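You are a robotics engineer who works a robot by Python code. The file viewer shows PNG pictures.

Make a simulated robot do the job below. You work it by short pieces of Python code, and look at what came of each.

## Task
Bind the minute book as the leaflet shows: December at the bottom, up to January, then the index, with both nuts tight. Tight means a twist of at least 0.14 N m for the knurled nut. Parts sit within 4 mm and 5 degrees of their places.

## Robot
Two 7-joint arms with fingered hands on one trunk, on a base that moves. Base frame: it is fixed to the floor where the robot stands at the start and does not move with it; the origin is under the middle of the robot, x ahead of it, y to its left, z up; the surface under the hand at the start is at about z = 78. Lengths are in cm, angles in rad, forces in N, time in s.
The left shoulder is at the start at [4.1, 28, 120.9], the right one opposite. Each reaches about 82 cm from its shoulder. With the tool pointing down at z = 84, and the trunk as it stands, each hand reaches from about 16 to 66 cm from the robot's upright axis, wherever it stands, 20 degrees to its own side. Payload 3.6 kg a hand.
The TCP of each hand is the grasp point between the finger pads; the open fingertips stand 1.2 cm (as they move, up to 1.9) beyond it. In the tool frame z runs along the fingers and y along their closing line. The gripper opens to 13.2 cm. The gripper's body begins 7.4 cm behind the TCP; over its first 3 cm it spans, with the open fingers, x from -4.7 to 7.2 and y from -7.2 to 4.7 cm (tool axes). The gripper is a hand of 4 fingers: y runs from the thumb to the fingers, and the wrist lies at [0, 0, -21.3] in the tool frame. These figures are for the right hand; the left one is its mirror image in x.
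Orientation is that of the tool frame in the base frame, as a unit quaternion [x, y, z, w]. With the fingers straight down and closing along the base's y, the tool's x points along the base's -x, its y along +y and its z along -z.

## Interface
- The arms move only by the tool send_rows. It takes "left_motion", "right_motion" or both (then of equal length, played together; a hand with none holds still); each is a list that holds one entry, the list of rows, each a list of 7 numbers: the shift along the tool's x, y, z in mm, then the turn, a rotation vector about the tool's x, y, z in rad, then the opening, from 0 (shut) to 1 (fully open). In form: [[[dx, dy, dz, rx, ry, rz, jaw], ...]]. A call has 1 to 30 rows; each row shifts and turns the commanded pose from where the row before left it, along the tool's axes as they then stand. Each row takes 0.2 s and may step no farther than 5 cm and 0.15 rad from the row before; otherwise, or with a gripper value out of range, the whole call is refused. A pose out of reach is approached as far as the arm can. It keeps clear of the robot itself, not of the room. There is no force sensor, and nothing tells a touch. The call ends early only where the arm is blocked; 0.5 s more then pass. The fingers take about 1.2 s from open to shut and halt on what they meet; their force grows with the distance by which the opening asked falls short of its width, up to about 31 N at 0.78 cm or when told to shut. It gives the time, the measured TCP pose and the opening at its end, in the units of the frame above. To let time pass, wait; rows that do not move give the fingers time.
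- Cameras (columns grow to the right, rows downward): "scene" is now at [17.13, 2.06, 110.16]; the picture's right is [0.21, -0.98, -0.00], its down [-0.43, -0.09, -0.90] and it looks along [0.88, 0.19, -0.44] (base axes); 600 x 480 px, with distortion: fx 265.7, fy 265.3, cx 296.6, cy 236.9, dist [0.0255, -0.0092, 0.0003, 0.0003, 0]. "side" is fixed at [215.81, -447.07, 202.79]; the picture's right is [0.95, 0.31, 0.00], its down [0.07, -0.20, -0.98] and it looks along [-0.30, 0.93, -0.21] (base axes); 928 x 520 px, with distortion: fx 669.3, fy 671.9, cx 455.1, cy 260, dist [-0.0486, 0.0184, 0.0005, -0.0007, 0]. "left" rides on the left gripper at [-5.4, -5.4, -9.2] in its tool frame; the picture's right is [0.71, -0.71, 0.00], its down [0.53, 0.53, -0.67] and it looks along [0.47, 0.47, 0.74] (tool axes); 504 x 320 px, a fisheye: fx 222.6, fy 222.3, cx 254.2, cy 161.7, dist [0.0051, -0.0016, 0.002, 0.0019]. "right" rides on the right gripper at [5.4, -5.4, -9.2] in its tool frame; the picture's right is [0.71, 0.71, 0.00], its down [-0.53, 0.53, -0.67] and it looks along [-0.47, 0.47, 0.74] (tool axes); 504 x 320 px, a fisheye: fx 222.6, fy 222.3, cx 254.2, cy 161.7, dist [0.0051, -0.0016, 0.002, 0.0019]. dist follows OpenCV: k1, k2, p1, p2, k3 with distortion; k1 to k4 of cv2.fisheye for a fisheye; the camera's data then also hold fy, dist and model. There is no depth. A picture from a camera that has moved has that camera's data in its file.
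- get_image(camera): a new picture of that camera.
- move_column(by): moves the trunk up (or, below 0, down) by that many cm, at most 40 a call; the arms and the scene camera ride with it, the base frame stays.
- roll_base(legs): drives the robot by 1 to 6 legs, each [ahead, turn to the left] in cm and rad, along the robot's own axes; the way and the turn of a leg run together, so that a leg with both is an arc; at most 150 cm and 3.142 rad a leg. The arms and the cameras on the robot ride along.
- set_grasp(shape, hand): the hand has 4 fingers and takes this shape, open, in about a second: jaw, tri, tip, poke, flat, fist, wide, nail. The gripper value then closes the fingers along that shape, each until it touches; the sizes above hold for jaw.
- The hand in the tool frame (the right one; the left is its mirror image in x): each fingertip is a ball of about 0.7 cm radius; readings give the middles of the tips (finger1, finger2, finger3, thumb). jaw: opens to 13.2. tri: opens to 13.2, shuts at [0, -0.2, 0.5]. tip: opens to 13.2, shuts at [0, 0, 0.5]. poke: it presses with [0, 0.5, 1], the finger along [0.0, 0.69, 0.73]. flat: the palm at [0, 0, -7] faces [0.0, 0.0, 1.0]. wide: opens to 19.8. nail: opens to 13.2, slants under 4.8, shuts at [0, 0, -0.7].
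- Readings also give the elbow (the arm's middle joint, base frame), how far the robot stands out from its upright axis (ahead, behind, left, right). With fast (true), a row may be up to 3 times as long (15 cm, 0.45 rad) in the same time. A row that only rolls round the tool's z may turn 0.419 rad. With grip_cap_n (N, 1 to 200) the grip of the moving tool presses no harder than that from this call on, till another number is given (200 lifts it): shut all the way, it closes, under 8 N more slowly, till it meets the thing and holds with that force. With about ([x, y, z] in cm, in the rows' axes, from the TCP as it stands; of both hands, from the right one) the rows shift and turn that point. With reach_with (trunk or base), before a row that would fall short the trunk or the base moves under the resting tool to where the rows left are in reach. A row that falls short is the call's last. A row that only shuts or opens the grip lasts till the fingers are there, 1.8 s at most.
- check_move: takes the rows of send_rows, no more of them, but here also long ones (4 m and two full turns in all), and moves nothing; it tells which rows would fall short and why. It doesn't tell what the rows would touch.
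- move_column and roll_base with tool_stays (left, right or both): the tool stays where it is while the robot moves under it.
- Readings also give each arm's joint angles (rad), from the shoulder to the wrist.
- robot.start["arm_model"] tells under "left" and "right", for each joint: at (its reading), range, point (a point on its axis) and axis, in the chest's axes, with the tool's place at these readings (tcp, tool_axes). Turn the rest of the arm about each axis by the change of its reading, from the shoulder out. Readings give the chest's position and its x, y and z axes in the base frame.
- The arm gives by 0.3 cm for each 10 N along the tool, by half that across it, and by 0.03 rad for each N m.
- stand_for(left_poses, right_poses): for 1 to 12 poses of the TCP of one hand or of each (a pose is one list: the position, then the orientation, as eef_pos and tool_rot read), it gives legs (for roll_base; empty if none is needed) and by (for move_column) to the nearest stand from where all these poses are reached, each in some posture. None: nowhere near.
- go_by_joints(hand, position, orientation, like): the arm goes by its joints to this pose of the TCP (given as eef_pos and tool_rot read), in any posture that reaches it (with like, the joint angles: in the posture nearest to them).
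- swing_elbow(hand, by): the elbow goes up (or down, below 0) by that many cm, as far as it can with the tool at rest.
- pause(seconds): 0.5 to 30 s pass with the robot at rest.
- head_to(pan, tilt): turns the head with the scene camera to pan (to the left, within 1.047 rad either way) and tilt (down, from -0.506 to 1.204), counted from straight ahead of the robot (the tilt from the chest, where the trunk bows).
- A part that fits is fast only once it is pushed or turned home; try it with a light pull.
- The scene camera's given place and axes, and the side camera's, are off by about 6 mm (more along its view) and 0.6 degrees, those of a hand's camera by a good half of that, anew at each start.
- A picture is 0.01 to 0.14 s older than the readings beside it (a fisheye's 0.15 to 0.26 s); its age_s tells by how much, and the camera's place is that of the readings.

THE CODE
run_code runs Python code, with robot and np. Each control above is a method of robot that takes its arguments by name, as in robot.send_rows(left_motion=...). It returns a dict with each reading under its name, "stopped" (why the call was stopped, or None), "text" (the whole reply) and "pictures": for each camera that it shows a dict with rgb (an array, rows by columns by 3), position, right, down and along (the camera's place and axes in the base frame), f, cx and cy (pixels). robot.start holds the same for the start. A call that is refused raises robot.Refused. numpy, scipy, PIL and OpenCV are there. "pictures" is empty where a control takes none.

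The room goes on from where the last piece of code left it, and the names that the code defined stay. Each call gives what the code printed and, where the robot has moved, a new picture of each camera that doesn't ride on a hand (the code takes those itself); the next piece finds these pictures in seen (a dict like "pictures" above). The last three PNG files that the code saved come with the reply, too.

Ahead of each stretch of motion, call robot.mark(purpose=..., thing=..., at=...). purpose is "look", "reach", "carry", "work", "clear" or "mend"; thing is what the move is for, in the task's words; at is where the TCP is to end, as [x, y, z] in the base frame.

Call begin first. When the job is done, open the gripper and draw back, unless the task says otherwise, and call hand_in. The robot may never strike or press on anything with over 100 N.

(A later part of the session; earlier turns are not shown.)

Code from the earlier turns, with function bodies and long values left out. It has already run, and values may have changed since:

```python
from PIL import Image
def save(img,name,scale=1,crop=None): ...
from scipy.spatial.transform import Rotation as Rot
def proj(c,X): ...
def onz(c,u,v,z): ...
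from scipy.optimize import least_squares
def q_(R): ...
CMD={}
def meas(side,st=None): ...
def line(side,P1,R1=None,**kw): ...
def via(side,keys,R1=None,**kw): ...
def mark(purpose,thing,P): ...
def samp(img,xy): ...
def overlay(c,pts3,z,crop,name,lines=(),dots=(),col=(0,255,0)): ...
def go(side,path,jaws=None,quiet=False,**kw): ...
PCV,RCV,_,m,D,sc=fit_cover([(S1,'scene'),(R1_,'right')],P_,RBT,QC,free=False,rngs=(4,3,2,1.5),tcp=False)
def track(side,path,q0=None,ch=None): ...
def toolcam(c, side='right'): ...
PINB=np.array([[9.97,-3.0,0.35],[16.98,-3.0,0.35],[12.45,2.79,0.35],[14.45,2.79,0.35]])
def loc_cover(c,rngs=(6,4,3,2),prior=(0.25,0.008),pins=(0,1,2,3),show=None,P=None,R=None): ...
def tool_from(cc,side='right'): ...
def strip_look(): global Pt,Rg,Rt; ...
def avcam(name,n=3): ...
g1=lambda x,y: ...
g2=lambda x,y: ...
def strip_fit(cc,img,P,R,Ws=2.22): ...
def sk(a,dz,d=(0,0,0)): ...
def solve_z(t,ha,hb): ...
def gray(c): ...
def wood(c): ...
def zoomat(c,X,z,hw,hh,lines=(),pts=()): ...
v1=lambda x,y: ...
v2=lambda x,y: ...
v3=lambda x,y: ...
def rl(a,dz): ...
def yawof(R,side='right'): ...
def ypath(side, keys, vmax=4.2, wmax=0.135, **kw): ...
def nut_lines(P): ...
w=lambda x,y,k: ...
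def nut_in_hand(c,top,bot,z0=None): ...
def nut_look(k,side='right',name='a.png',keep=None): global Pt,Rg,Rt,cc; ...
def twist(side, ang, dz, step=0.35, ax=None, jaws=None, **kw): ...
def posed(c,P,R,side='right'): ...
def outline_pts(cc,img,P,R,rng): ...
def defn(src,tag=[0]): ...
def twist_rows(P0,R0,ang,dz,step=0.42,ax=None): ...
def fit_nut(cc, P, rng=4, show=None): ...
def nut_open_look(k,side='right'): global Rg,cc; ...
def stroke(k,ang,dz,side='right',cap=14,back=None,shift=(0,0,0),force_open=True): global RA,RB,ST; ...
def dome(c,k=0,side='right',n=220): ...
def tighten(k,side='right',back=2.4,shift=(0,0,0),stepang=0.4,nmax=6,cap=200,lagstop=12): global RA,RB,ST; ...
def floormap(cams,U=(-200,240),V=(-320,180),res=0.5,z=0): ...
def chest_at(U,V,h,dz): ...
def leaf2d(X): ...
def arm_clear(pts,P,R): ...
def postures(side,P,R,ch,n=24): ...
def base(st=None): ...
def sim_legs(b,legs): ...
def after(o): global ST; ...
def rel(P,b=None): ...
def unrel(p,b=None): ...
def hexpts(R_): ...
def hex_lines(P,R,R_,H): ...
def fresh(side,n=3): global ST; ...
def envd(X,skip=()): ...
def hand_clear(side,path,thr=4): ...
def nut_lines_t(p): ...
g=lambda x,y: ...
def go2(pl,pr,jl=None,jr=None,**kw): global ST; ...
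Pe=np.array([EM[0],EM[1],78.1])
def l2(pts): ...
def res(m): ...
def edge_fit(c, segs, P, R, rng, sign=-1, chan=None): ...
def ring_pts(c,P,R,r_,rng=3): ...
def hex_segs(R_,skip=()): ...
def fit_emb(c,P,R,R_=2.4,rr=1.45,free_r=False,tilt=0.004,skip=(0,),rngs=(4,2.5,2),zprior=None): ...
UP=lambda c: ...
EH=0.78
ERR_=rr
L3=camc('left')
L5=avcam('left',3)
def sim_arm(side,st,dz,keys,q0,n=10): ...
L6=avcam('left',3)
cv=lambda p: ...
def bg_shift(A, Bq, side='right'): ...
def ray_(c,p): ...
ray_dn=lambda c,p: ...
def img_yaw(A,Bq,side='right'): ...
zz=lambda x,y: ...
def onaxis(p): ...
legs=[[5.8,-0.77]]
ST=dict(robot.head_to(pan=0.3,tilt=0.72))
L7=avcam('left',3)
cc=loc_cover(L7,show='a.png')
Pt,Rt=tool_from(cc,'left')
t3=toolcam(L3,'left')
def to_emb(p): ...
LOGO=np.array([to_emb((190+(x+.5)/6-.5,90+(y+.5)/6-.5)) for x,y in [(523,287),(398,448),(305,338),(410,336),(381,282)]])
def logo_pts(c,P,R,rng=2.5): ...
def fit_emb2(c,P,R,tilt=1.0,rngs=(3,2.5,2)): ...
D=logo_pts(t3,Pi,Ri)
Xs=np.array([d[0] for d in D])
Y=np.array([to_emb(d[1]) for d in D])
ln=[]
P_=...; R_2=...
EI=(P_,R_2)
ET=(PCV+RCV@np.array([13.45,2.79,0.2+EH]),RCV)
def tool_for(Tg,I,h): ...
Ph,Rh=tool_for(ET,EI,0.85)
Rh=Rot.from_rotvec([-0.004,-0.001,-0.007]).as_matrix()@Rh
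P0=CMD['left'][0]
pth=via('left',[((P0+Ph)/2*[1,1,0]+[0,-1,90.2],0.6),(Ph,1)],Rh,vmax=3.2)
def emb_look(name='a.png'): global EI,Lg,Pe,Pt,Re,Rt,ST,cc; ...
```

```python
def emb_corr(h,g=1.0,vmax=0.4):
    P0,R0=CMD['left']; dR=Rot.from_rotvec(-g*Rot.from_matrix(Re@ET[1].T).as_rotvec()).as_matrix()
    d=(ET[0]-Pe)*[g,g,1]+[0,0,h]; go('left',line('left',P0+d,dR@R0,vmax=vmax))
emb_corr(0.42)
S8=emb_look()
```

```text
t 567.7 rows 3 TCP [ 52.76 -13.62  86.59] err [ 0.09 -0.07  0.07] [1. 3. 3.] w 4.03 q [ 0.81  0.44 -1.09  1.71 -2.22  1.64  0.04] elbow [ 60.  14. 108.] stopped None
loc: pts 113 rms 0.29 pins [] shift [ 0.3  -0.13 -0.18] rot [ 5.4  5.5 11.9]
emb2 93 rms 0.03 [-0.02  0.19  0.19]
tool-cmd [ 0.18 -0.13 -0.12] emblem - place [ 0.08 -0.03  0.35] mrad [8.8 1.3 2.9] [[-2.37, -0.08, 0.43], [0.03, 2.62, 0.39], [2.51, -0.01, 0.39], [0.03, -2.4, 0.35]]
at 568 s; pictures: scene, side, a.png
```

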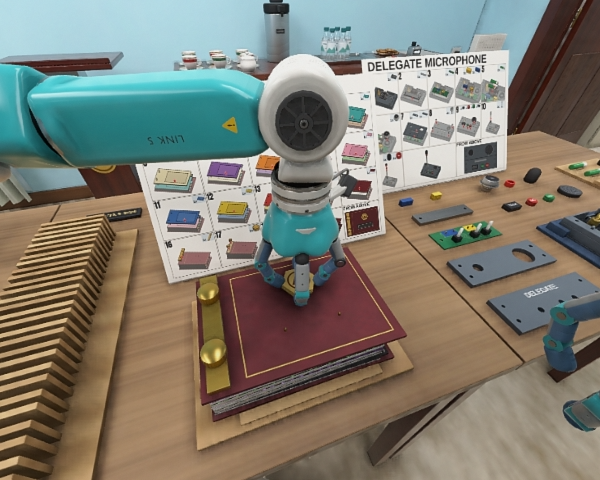

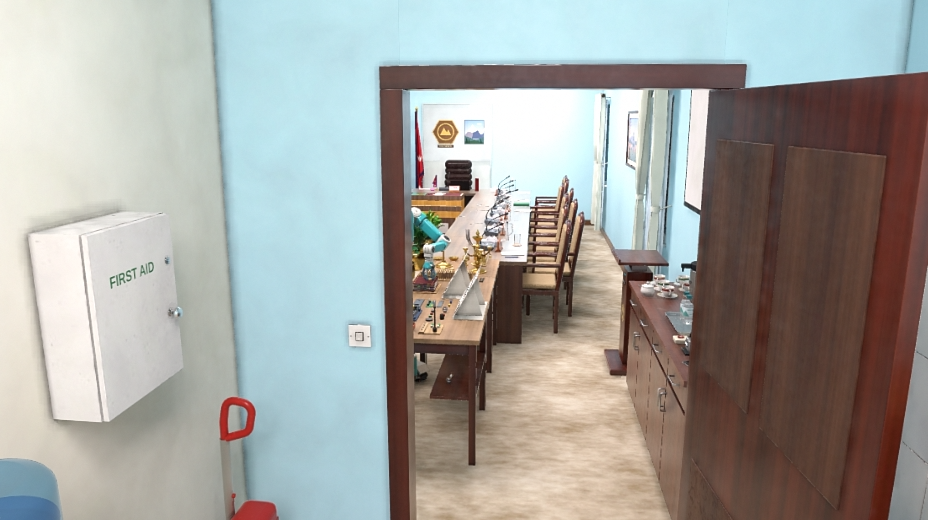

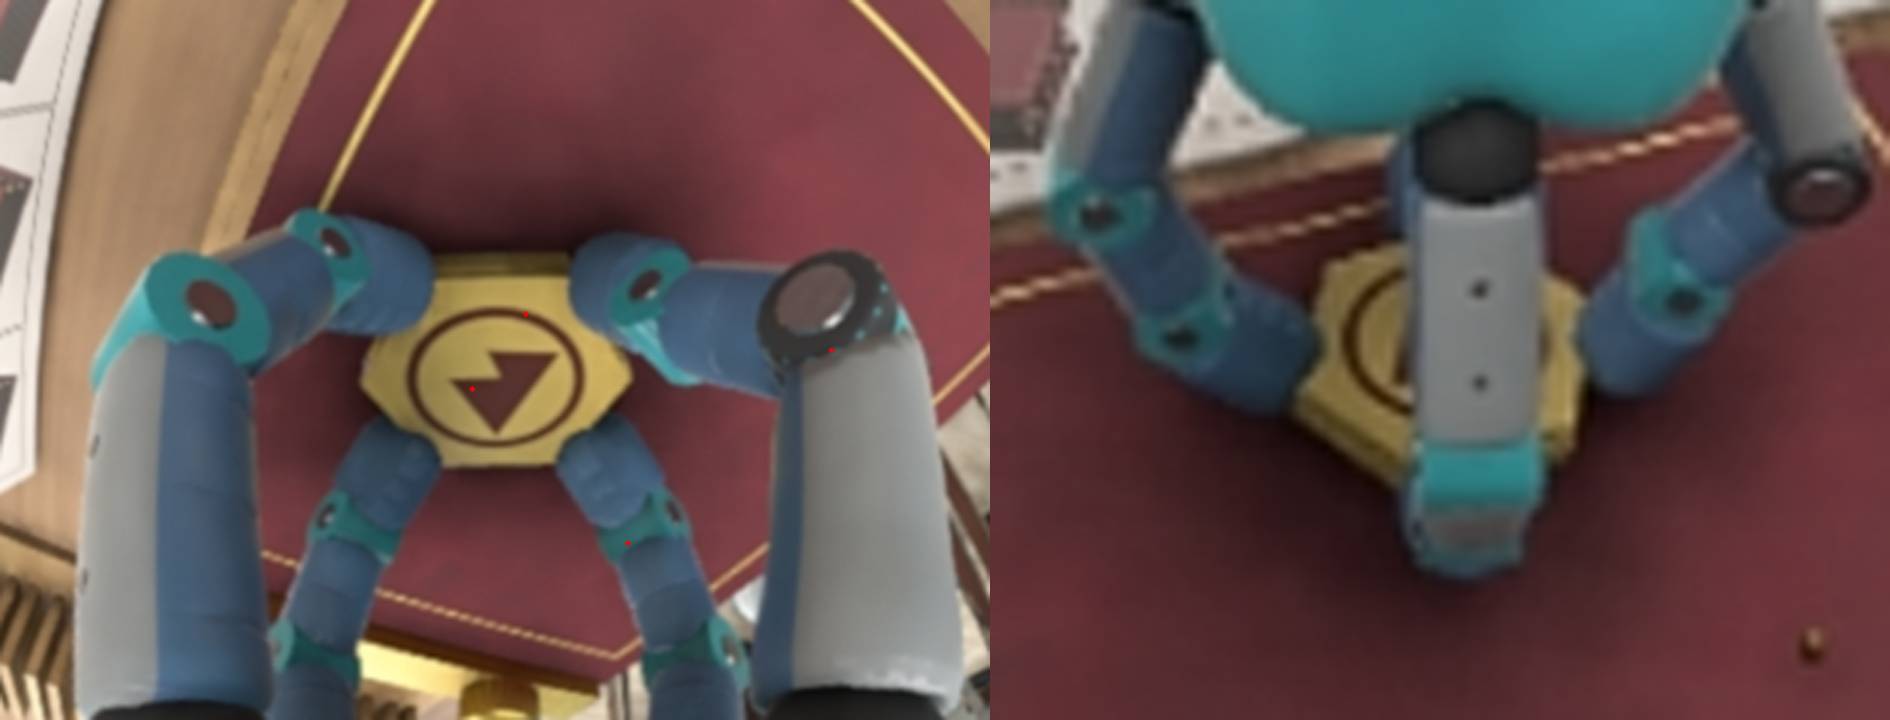

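```python
P0,R0=CMD['left']; R1=Rot.from_rotvec([-0.003,0,-0.002]).as_matrix()@R0
d=np.array([-0.1,0.04,0])
go('left',[(P0+d,R1),(P0+d+[0,0,-0.1],R1),(P0+d+[0,0,-0.2],R1),(P0+d+[0,0,-0.3],R1)])
S8=emb_look()
```

```text
t 569.5 rows 4 TCP [ 52.6  -13.54  86.3 ] err [ 0.04 -0.03  0.08] [5. 1. 5.] w 4.03 q [ 0.81  0.44 -1.1   1.71 -2.22  1.63  0.04] elbow [ 60.  14. 107.] stopped None
loc: pts 107 rms 0.27 pins [] shift [ 0.3  -0.13 -0.21] rot [ 7.1  4.1 13.9]
emb2 93 rms 0.04 [-0.02  0.19  0.19]
tool-cmd [ 0.17 -0.12 -0.15] emblem - place [-0.02  0.02  0.03] mrad [7.5 0.2 2.8] [[-2.37, -0.08, 0.43], [0.03, 2.62, 0.39], [2.51, -0.01, 0.39], [0.03, -2.4, 0.35]]
at 570 s; pictures: scene, side, a.png
```

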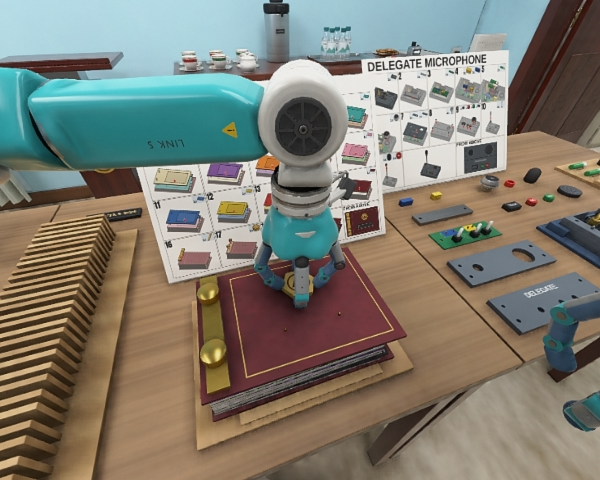

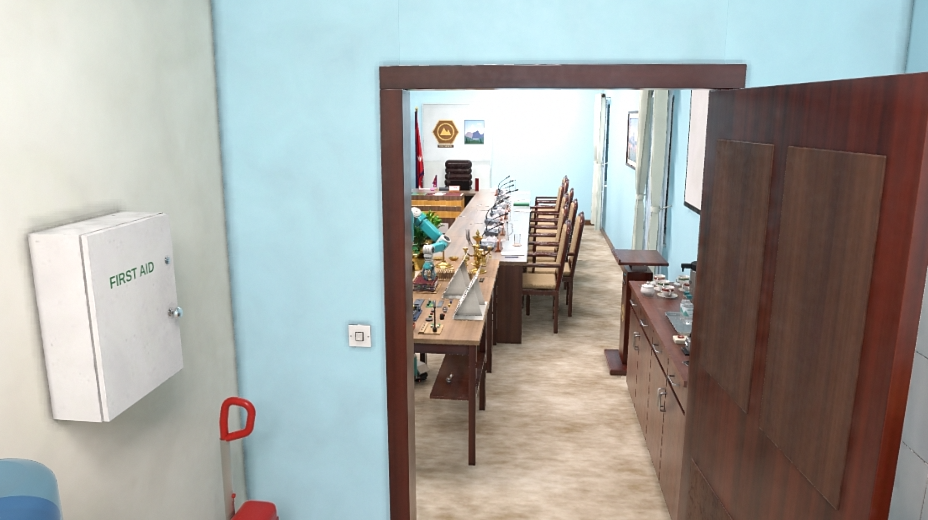

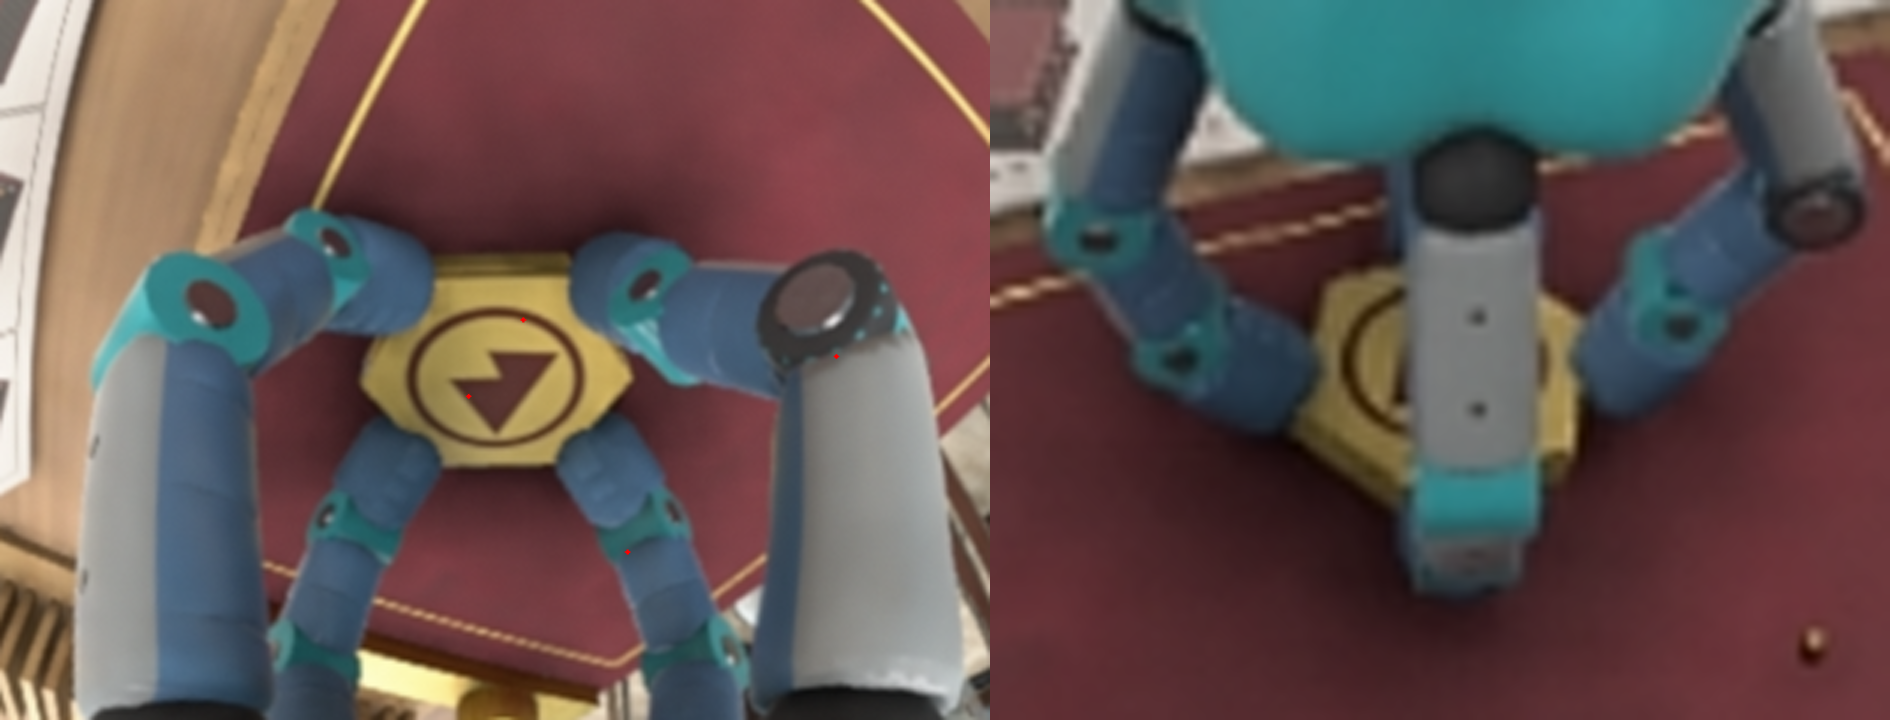

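```python
P0,R0=CMD['left']
go('left',[(P0+[0,0,-0.12*k],R0) for k in (1,2,3)])
S8=emb_look()
```

```text
t 571.0 rows 3 TCP [ 52.69 -13.47  86.17] err [0.12 0.05 0.31] [3. 1. 1.] w 3.92 q [ 0.81  0.44 -1.1   1.71 -2.23  1.63  0.04] elbow [ 60.  14. 108.] stopped None
loc: pts 113 rms 0.31 pins [] shift [ 0.38 -0.08  0.13] rot [ 4.5  3.9 14.1]
emb2 87 rms 0.05 [0.07 0.18 0.16]
tool-cmd [ 0.26 -0.09  0.17] emblem - place [-0.02  0.05  0.01] mrad [  1.   -2.3 -12.3] [[-2.26, -0.07, 0.34], [0.02, 2.39, 0.4], [2.34, 0.0, 0.43], [0.02, -2.2, 0.44]]
at 572 s; pictures: scene, side, a.png
```

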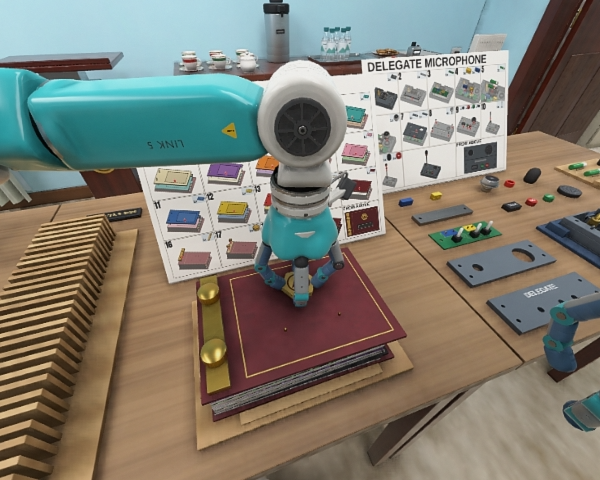

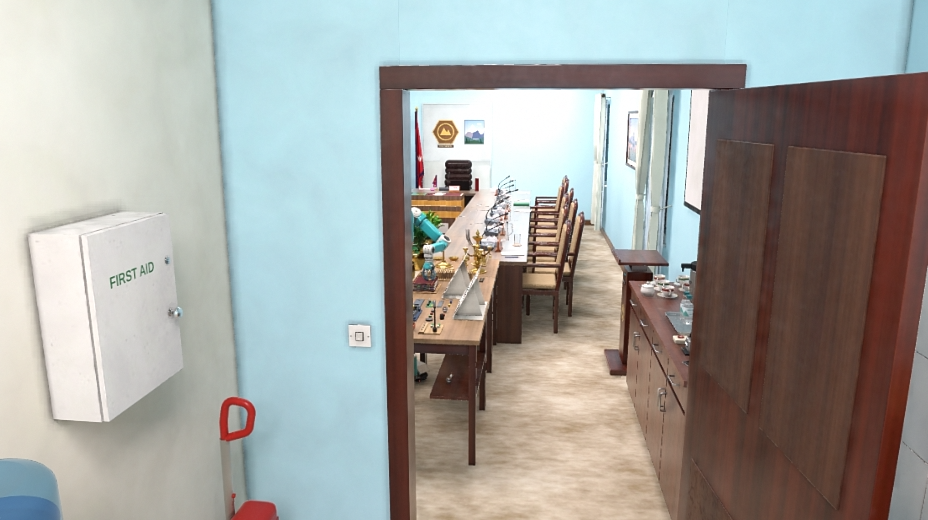

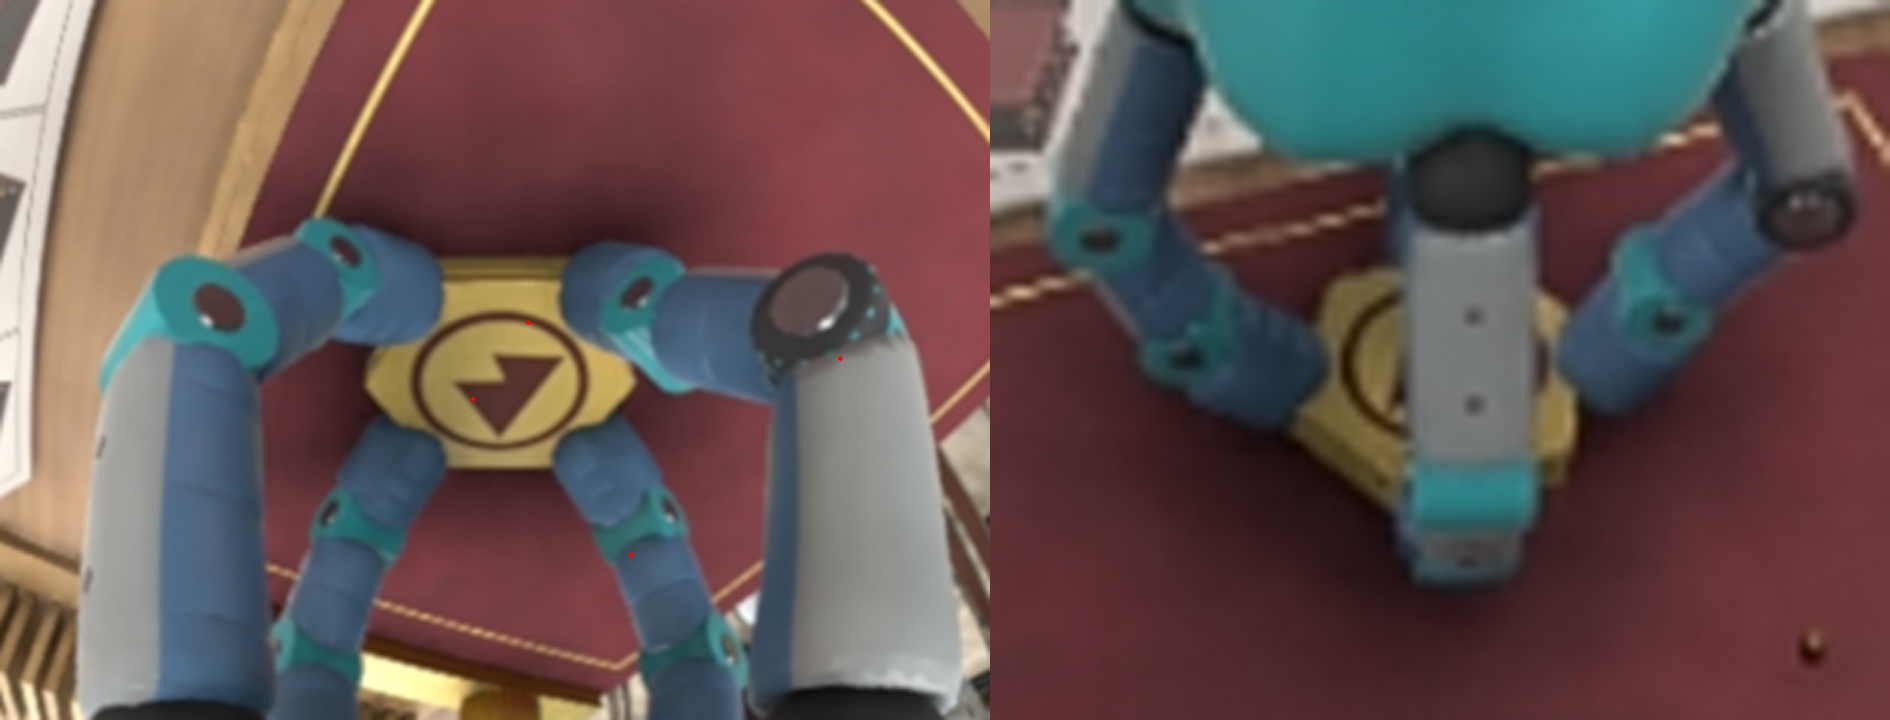

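```python
P0,R0=CMD['left']; mark('work','emblem',P0+[0,0,0.3])
go('left',[(P0+[0,0,0.35],R0),(P0+[0,0,0.35],R0),(P0+[0,0,1.1],R0),(P0+[0,0,1.85],R0)],jaws=[0.2,0.38,0.38,0.38])
ST=dict(robot.pause(seconds=0.5))
def emb_free(name='a.png'):
    global Lg,cc,Pt,Rt,cs
    Lg=avcam('left',4); cc=loc_cover(posed(Lg,*CMD['left'],'left'),pins=(0,1)); Pt,Rt=tool_from(cc,'left')
    S=avcam('scene',4); cs=loc_cover(S,pins=(0,1),prior=(0.15,0.004))
    P,R=ET[0].copy(),ET[1].copy()
    for rng in (4,2.5,2):
        Ds=[(c,logo_pts(c,P,R,r_)+ring_pts(c,P,R,ERR_,r_)) for c,r_ in((cc,rng),(cs,min(rng,1.5)))]
        def res(x,Ds=Ds):
            R2=R@Rot.from_rotvec(x[3:]).as_matrix(); out=[np.cross(R2[:,2],RCV[:,2])*3]
            for c,D in Ds:
                if D:
                    X,pp,nn=[np.array([d[k] for d in D]) for k in range(3)]; e=((proj(c,P+x[:3]+X@R2.T)-pp)*nn).sum(1); out.append(np.sign(e)*0.3*np.sqrt(np.log1p((e/0.3)**2)))
            return np.concatenate(out)
        s=least_squares(res,np.zeros(6)); P=P+s.x[:3]; R=R@Rot.from_rotvec(s.x[3:]).as_matrix()
    print([len(D) for c,D in Ds],'rms %.2f'%s.fun.std(),'emblem - place',(P-ET[0]).round(3),(Rot.from_matrix(R@ET[1].T).as_rotvec()*1000).round(1),'tool-cmd',(Pt-CMD['left'][0]).round(2))
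    hx=lambda dz:P+(np.vstack([hexpts(2.4),hexpts(2.4)[:1]])*[1,1,0]-[0,0,dz])@R.T
    Image.fromarray(np.hstack([zoomat(cc,P,6,70,60,[hx(0),hx(P[2]-ET[0][2]+EH)]),zoomat(cs,P,15,30,24,[hx(0),hx(P[2]-ET[0][2]+EH)])])).save(name); return P,R
E1=emb_free()
```

```text
t 574.3 rows 4 TCP [ 52.63 -13.5   87.51] err [ 0.06  0.01 -0.2 ] [-3.  1.  3.] w 5.0 q [ 0.82  0.45 -1.08  1.74 -2.21  1.66  0.06] elbow [ 60.  15. 108.] stopped None
loc: pts 110 rms 0.27 pins [] shift [ 0.36 -0.03 -0.27] rot [ 0.8  5.5 14.7]
loc: pts 210 rms 0.22 pins [0.2 0.1 0.1 0.1] shift [ 0.14 -0.05  0.03] rot [-1.6  3.5  5.5]
[93, 16] rms 0.10 emblem - place [-0.    0.01  0.07] [ -7.3 -13.3  -8.7] tool-cmd [ 0.22 -0.08 -0.24]
at 575 s; pictures: scene, side, a.png
```

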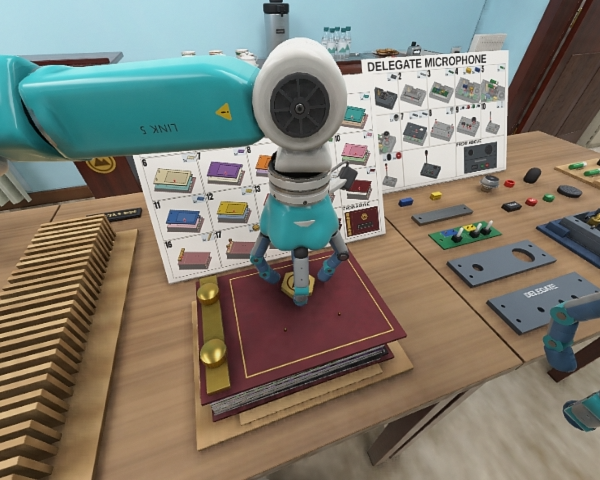

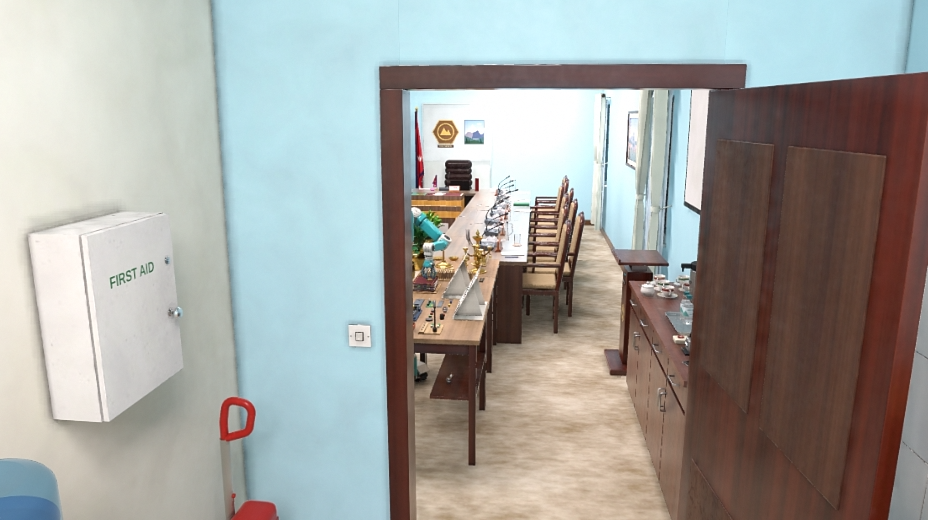

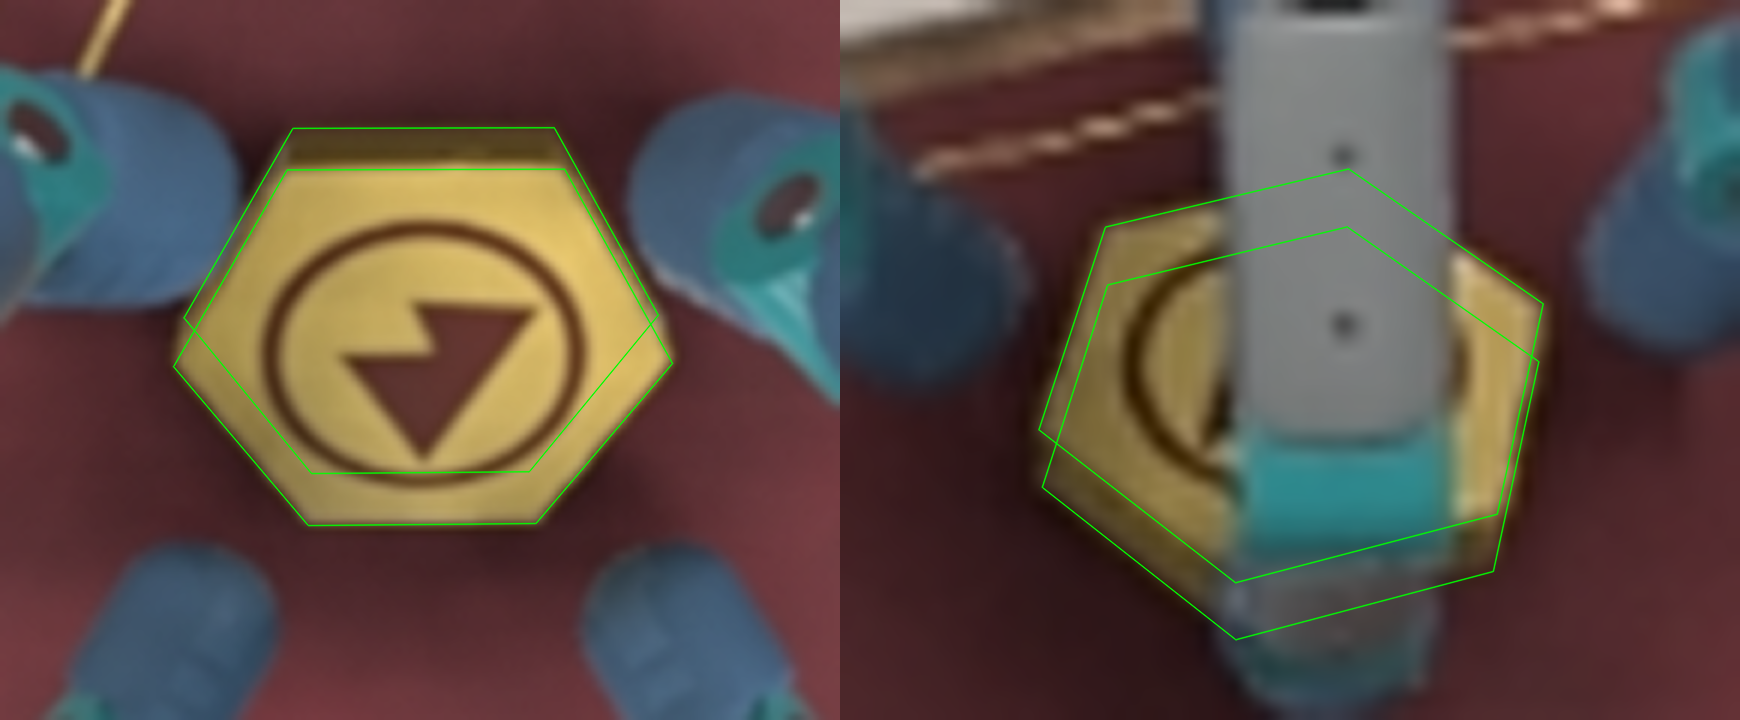

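```python
P0,R0=CMD['left']; P1=P0+[0.03,0.1,0.1]
go('left',[(P1,R0)],jaws=0.0,grip_cap_n=200)
go('left',[(P1+[0,0,-z],R0) for z in (0.35,0.65,0.95,1.25,1.5,1.5)],jaws=0.0)
ST=dict(robot.pause(seconds=0.5)); Lp=avcam('left',3); ccp=loc_cover(posed(Lp,*CMD['left'],'left'),pins=(0,1),prior=(0.6,0.012)); print(tool_from(ccp,'left')[0]-CMD['left'][0],meas('left')[0],ST['left_fingertips'])
save(Lp['rgb'],'a.png',3,(90,20,420,260))
```

```text
t 575.5 rows 1 TCP [ 52.69 -13.48  87.72] err [ 0.1  -0.06 -0.09] [-3.  1.  3.] w 3.75 q [ 0.82  0.45 -1.08  1.75 -2.2   1.66  0.06] elbow [ 60.  14. 108.] stopped None
t 577.3 rows 6 TCP [ 52.3  -13.36  87.19] err [-0.29  0.06  0.88] [-5.  7. -1.] w 0.0 q [ 0.82  0.45 -1.09  1.74 -2.21  1.64  0.05] elbow [ 60.  15. 108.] stopped None
loc: pts 87 rms 0.32 pins [] shift [-0.16 -0.29  0.77] rot [-3.  -0.9  3. ]
[-0.17 -0.33  0.74] [ 52.41 -13.53  86.94] [[-0.65, 0.02, 0.53], [0.0, 0.41, 0.55], [0.6, -0.02, 0.57], [-0.05, -0.3, 0.46]]
at 578 s; pictures: scene, side, a.png
```

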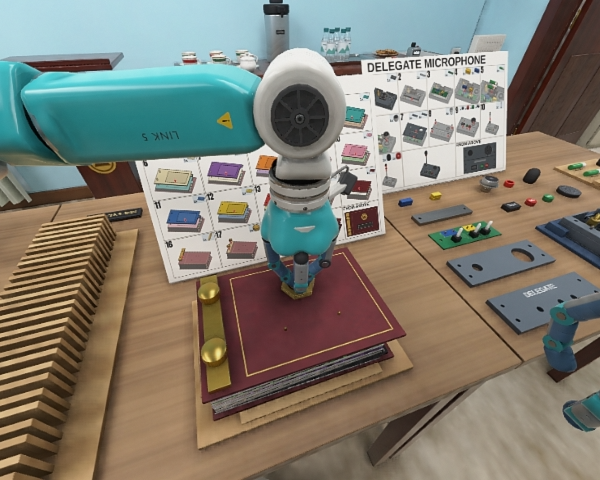

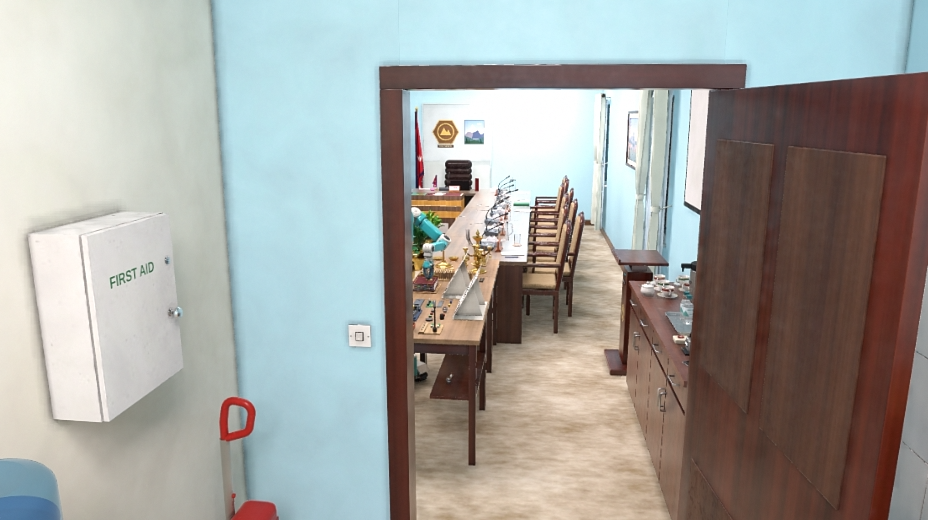

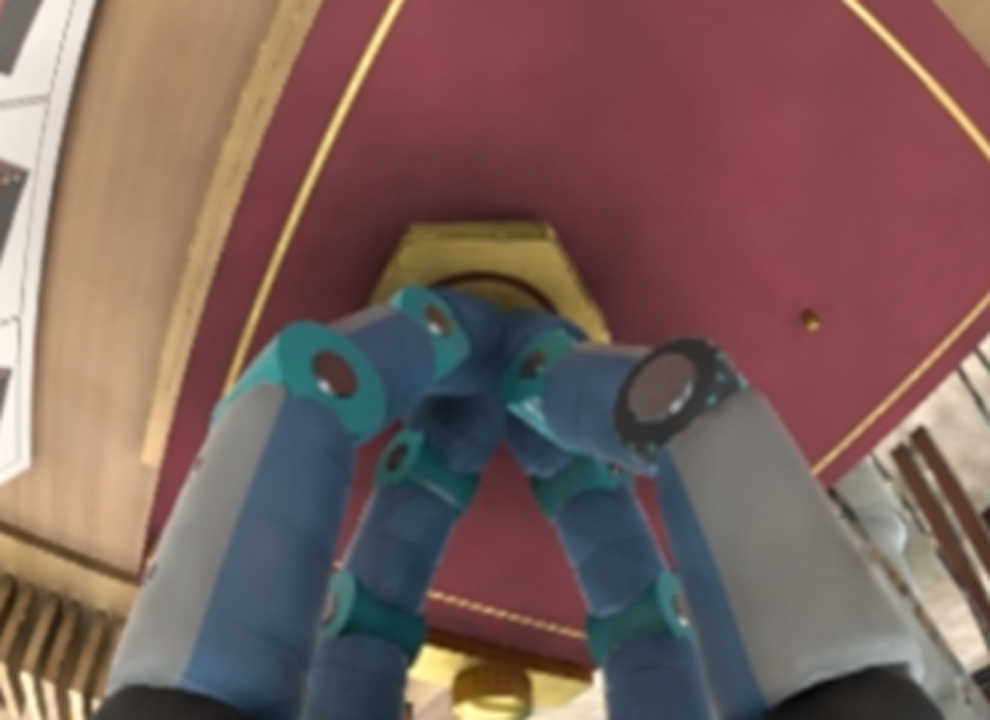

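```python
mark('clear','emblem',P0)
go('left',[(P1+[0,0,-0.7],R0),(P0,R0),(P0,R0)],jaws=[0.0,0.0,0.38])
ST=dict(robot.pause(seconds=0.5)); print(ST['left_width'])
E2=emb_free()
```

```text
t 579.3 rows 3 TCP [ 52.52 -13.56  87.61] err [-0.04 -0.04 -0.1 ] [-2.  2.  3.] w 5.0 q [ 0.82  0.45 -1.07  1.75 -2.21  1.66  0.05] elbow [ 60.  14. 108.] stopped None
4.98
loc: pts 110 rms 0.27 pins [] shift [ 0.19 -0.07 -0.24] rot [ 0.3  6.  10.3]
loc: pts 214 rms 0.22 pins [ 0.2 -0.   0.1  0. ] shift [ 0.1  -0.03  0.05] rot [-1.   4.   2.6]
[93, 21] rms 0.10 emblem - place [0.   0.01 0.06] [ -5.9 -10.3 -12.9] tool-cmd [ 0.08 -0.11 -0.21]
at 580 s; pictures: scene, side, a.png
```

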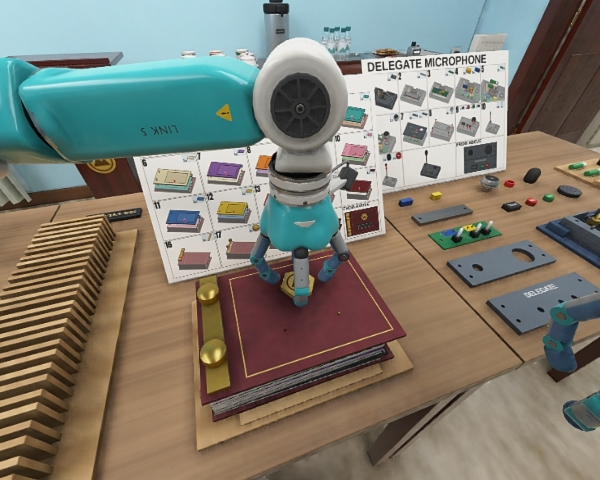

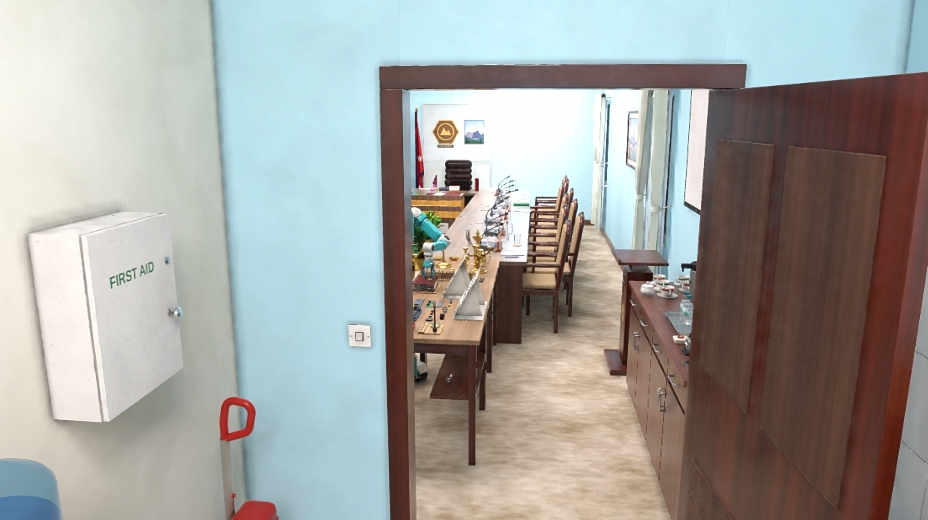

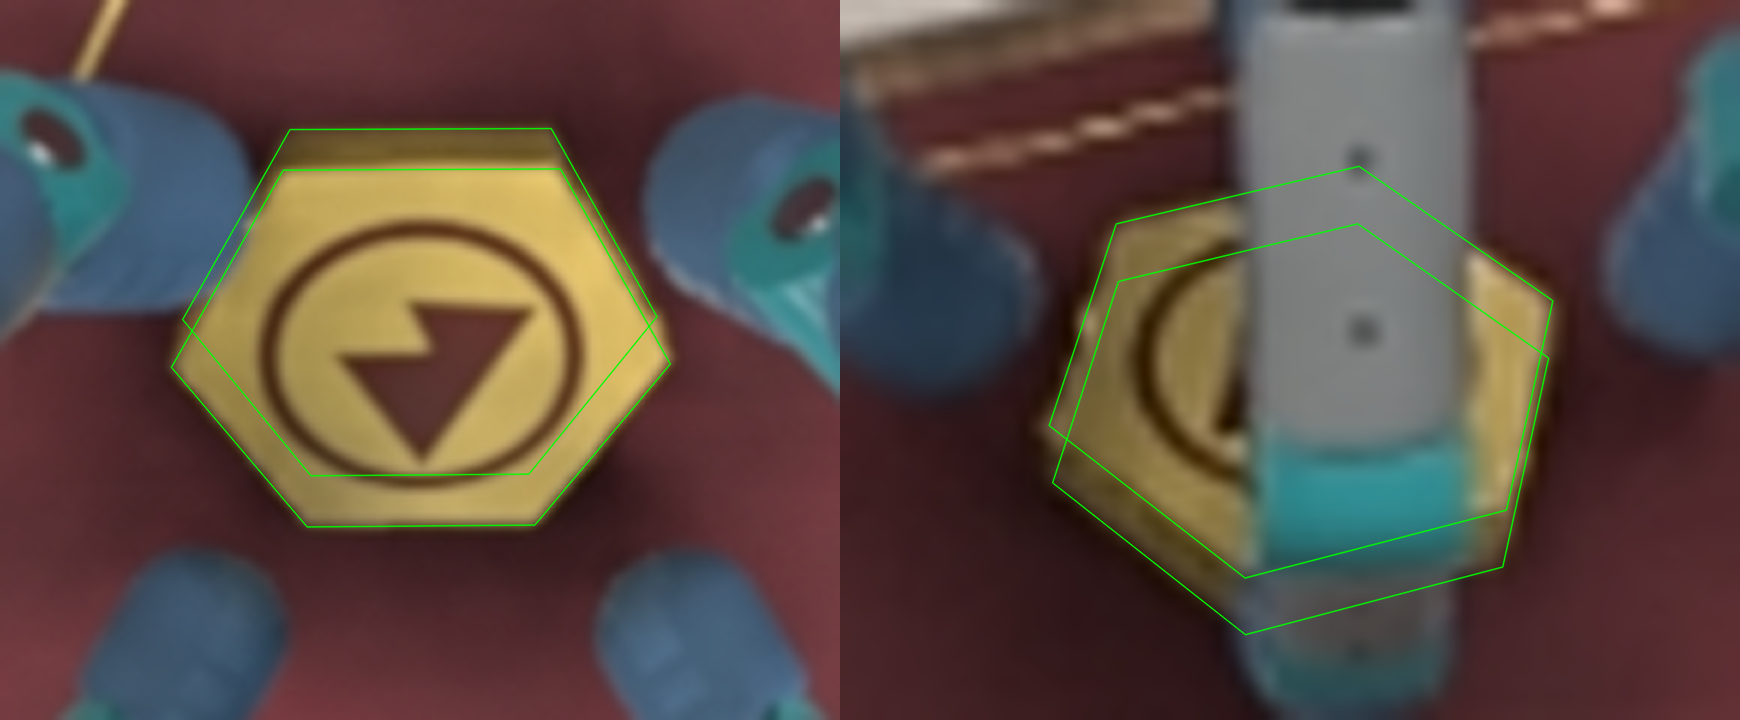

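```python
P0,R0=CMD['left']; Pg=np.array([ET[0][0],ET[0][1],86.28])-[0.14,-0.1,-0.13]+R0@np.array([-0.03,-0.15,0])
mark('work','emblem',Pg)
go('left',[((P0+Pg)/2,R0),(Pg,R0)],jaws=0.38,quiet=True)
go('left',[(Pg,R0)],jaws=0.2,grip_cap_n=4)
S8=emb_look('b.png')
go('left',[(Pg+[0,0,z],R0) for z in (0.15,0.3)],jaws=0.2)
S8=emb_look()
```

```text
t 581.5 rows 1 TCP [ 52.71 -13.62  86.23] err [ 0.04 -0.11 -0.18] [-2.  2.  3.] w 3.98 q [ 0.8   0.44 -1.09  1.72 -2.23  1.63  0.04] elbow [ 60.  15. 108.] stopped None
loc: pts 107 rms 0.27 pins [] shift [ 0.27 -0.05 -0.26] rot [ 0.5  5.5 10.8]
emb2 93 rms 0.07 [0.07 0.17 0.31]
tool-cmd [ 0.16 -0.08 -0.23] emblem - place [-0.03  0.05  0.01] mrad [  3.1  -2.6 -17.9] [[-2.58, 0.05, 0.46], [0.13, 2.78, 0.49], [2.74, 0.0, 0.48], [0.07, -2.6, 0.49]]
t 582.6 rows 2 TCP [ 52.72 -13.48  86.56] err [ 0.05  0.04 -0.15] [0. 4. 3.] w 4.07 q [ 0.8   0.44 -1.09  1.72 -2.22  1.64  0.04] elbow [ 60.  15. 108.] stopped None
loc: pts 109 rms 0.29 pins [] shift [ 0.3  -0.02 -0.43] rot [ 0.5  6.1 11.9]
emb2 93 rms 0.04 [0.08 0.18 0.38]
tool-cmd [ 0.17 -0.06 -0.4 ] emblem - place [-0.02  0.08  0.07] mrad [ -6.2  -3.6 -13.9] [[-2.58, 0.05, 0.46], [0.13, 2.78, 0.49], [2.74, 0.0, 0.48], [0.07, -2.6, 0.49]]
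at 583 s; pictures: scene, side, b.png, a.png
```

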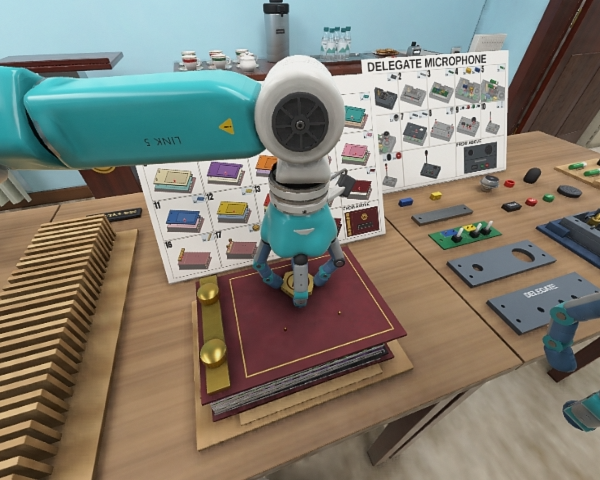

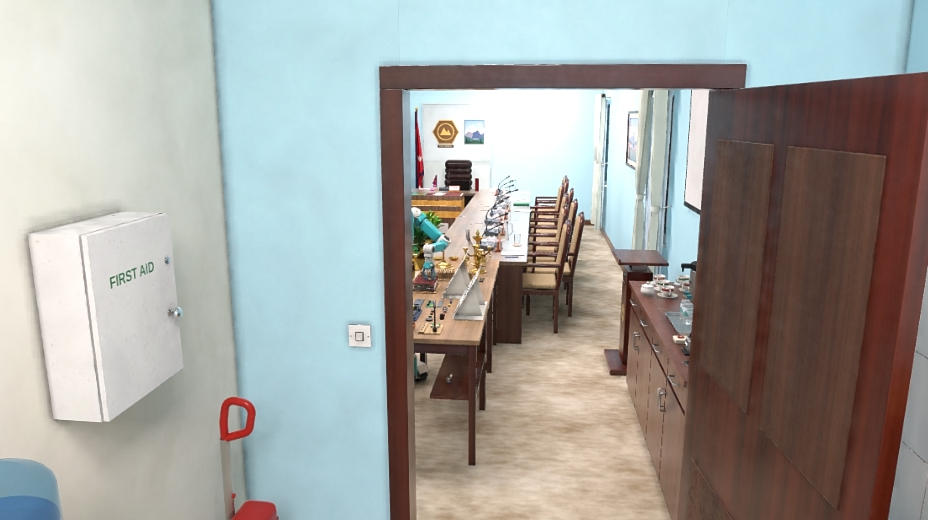

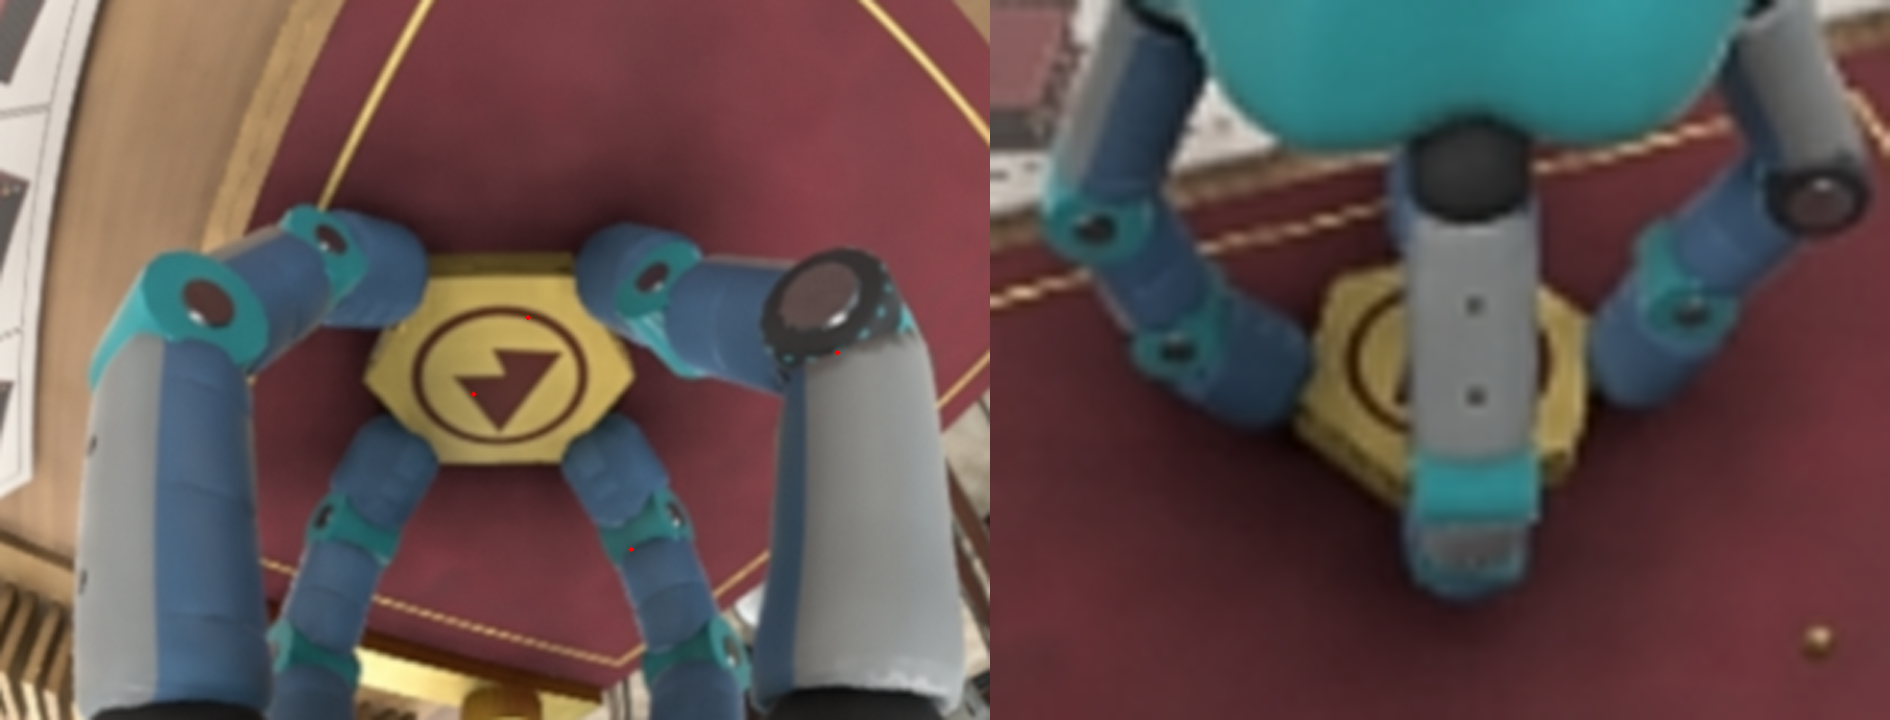

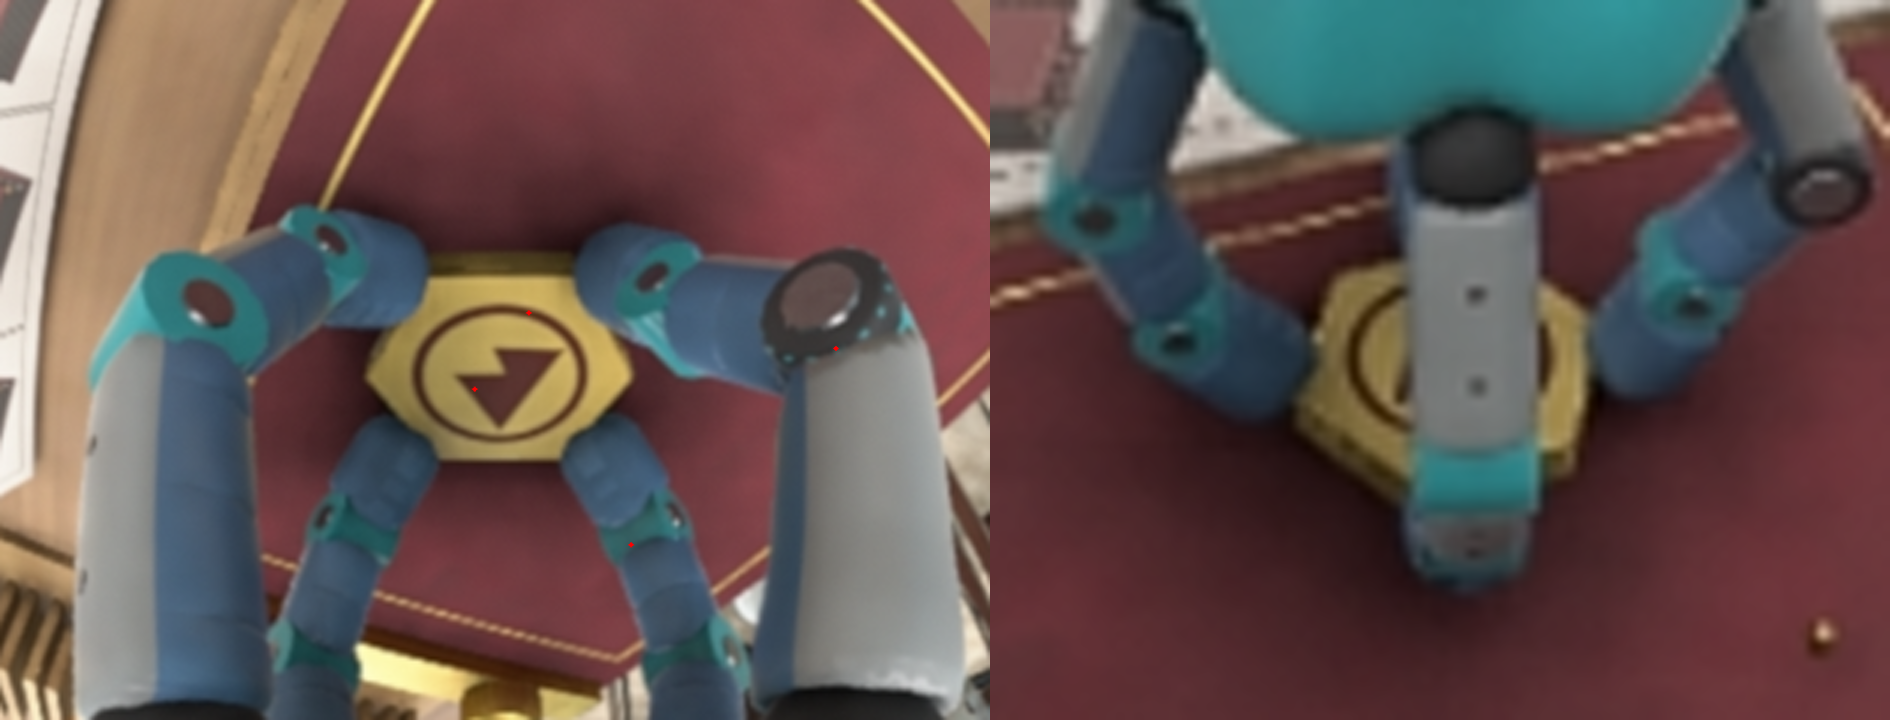

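```python
go('left',[(Pg+[0,0,z],R0) for z in (0.42,0.52)],jaws=0.2)
S8=emb_look(); cs=loc_cover(S8,pins=(0,1),prior=(0.15,0.004))
```

```text
t 584.0 rows 2 TCP [ 52.69 -13.58  86.94] err [ 0.02 -0.06  0.01] [-2.  2.  3.] w 3.86 q [ 0.81  0.44 -1.08  1.73 -2.22  1.64  0.04] elbow [ 60.  14. 108.] stopped None
loc: pts 113 rms 0.28 pins [] shift [ 0.35 -0.07 -0.17] rot [ 0.6  4.4 13.6]
emb2 47 rms 0.21 [0.19 0.21 1.  ]
tool-cmd [ 0.22 -0.11 -0.15] emblem - place [-0.06  0.09 -0.09] mrad [ -3.    4.8 -10.3] [[-2.34, 0.05, 0.47], [0.02, 2.36, 0.58], [2.52, -0.06, 0.47], [-0.01, -2.11, 0.38]]
loc: pts 211 rms 0.22 pins [ 0.2 -0.1  0.1 -0. ] shift [ 0.1  -0.03  0.05] rot [-1.3  3.5  4.5]
at 587 s; pictures: scene, side, a.png
```

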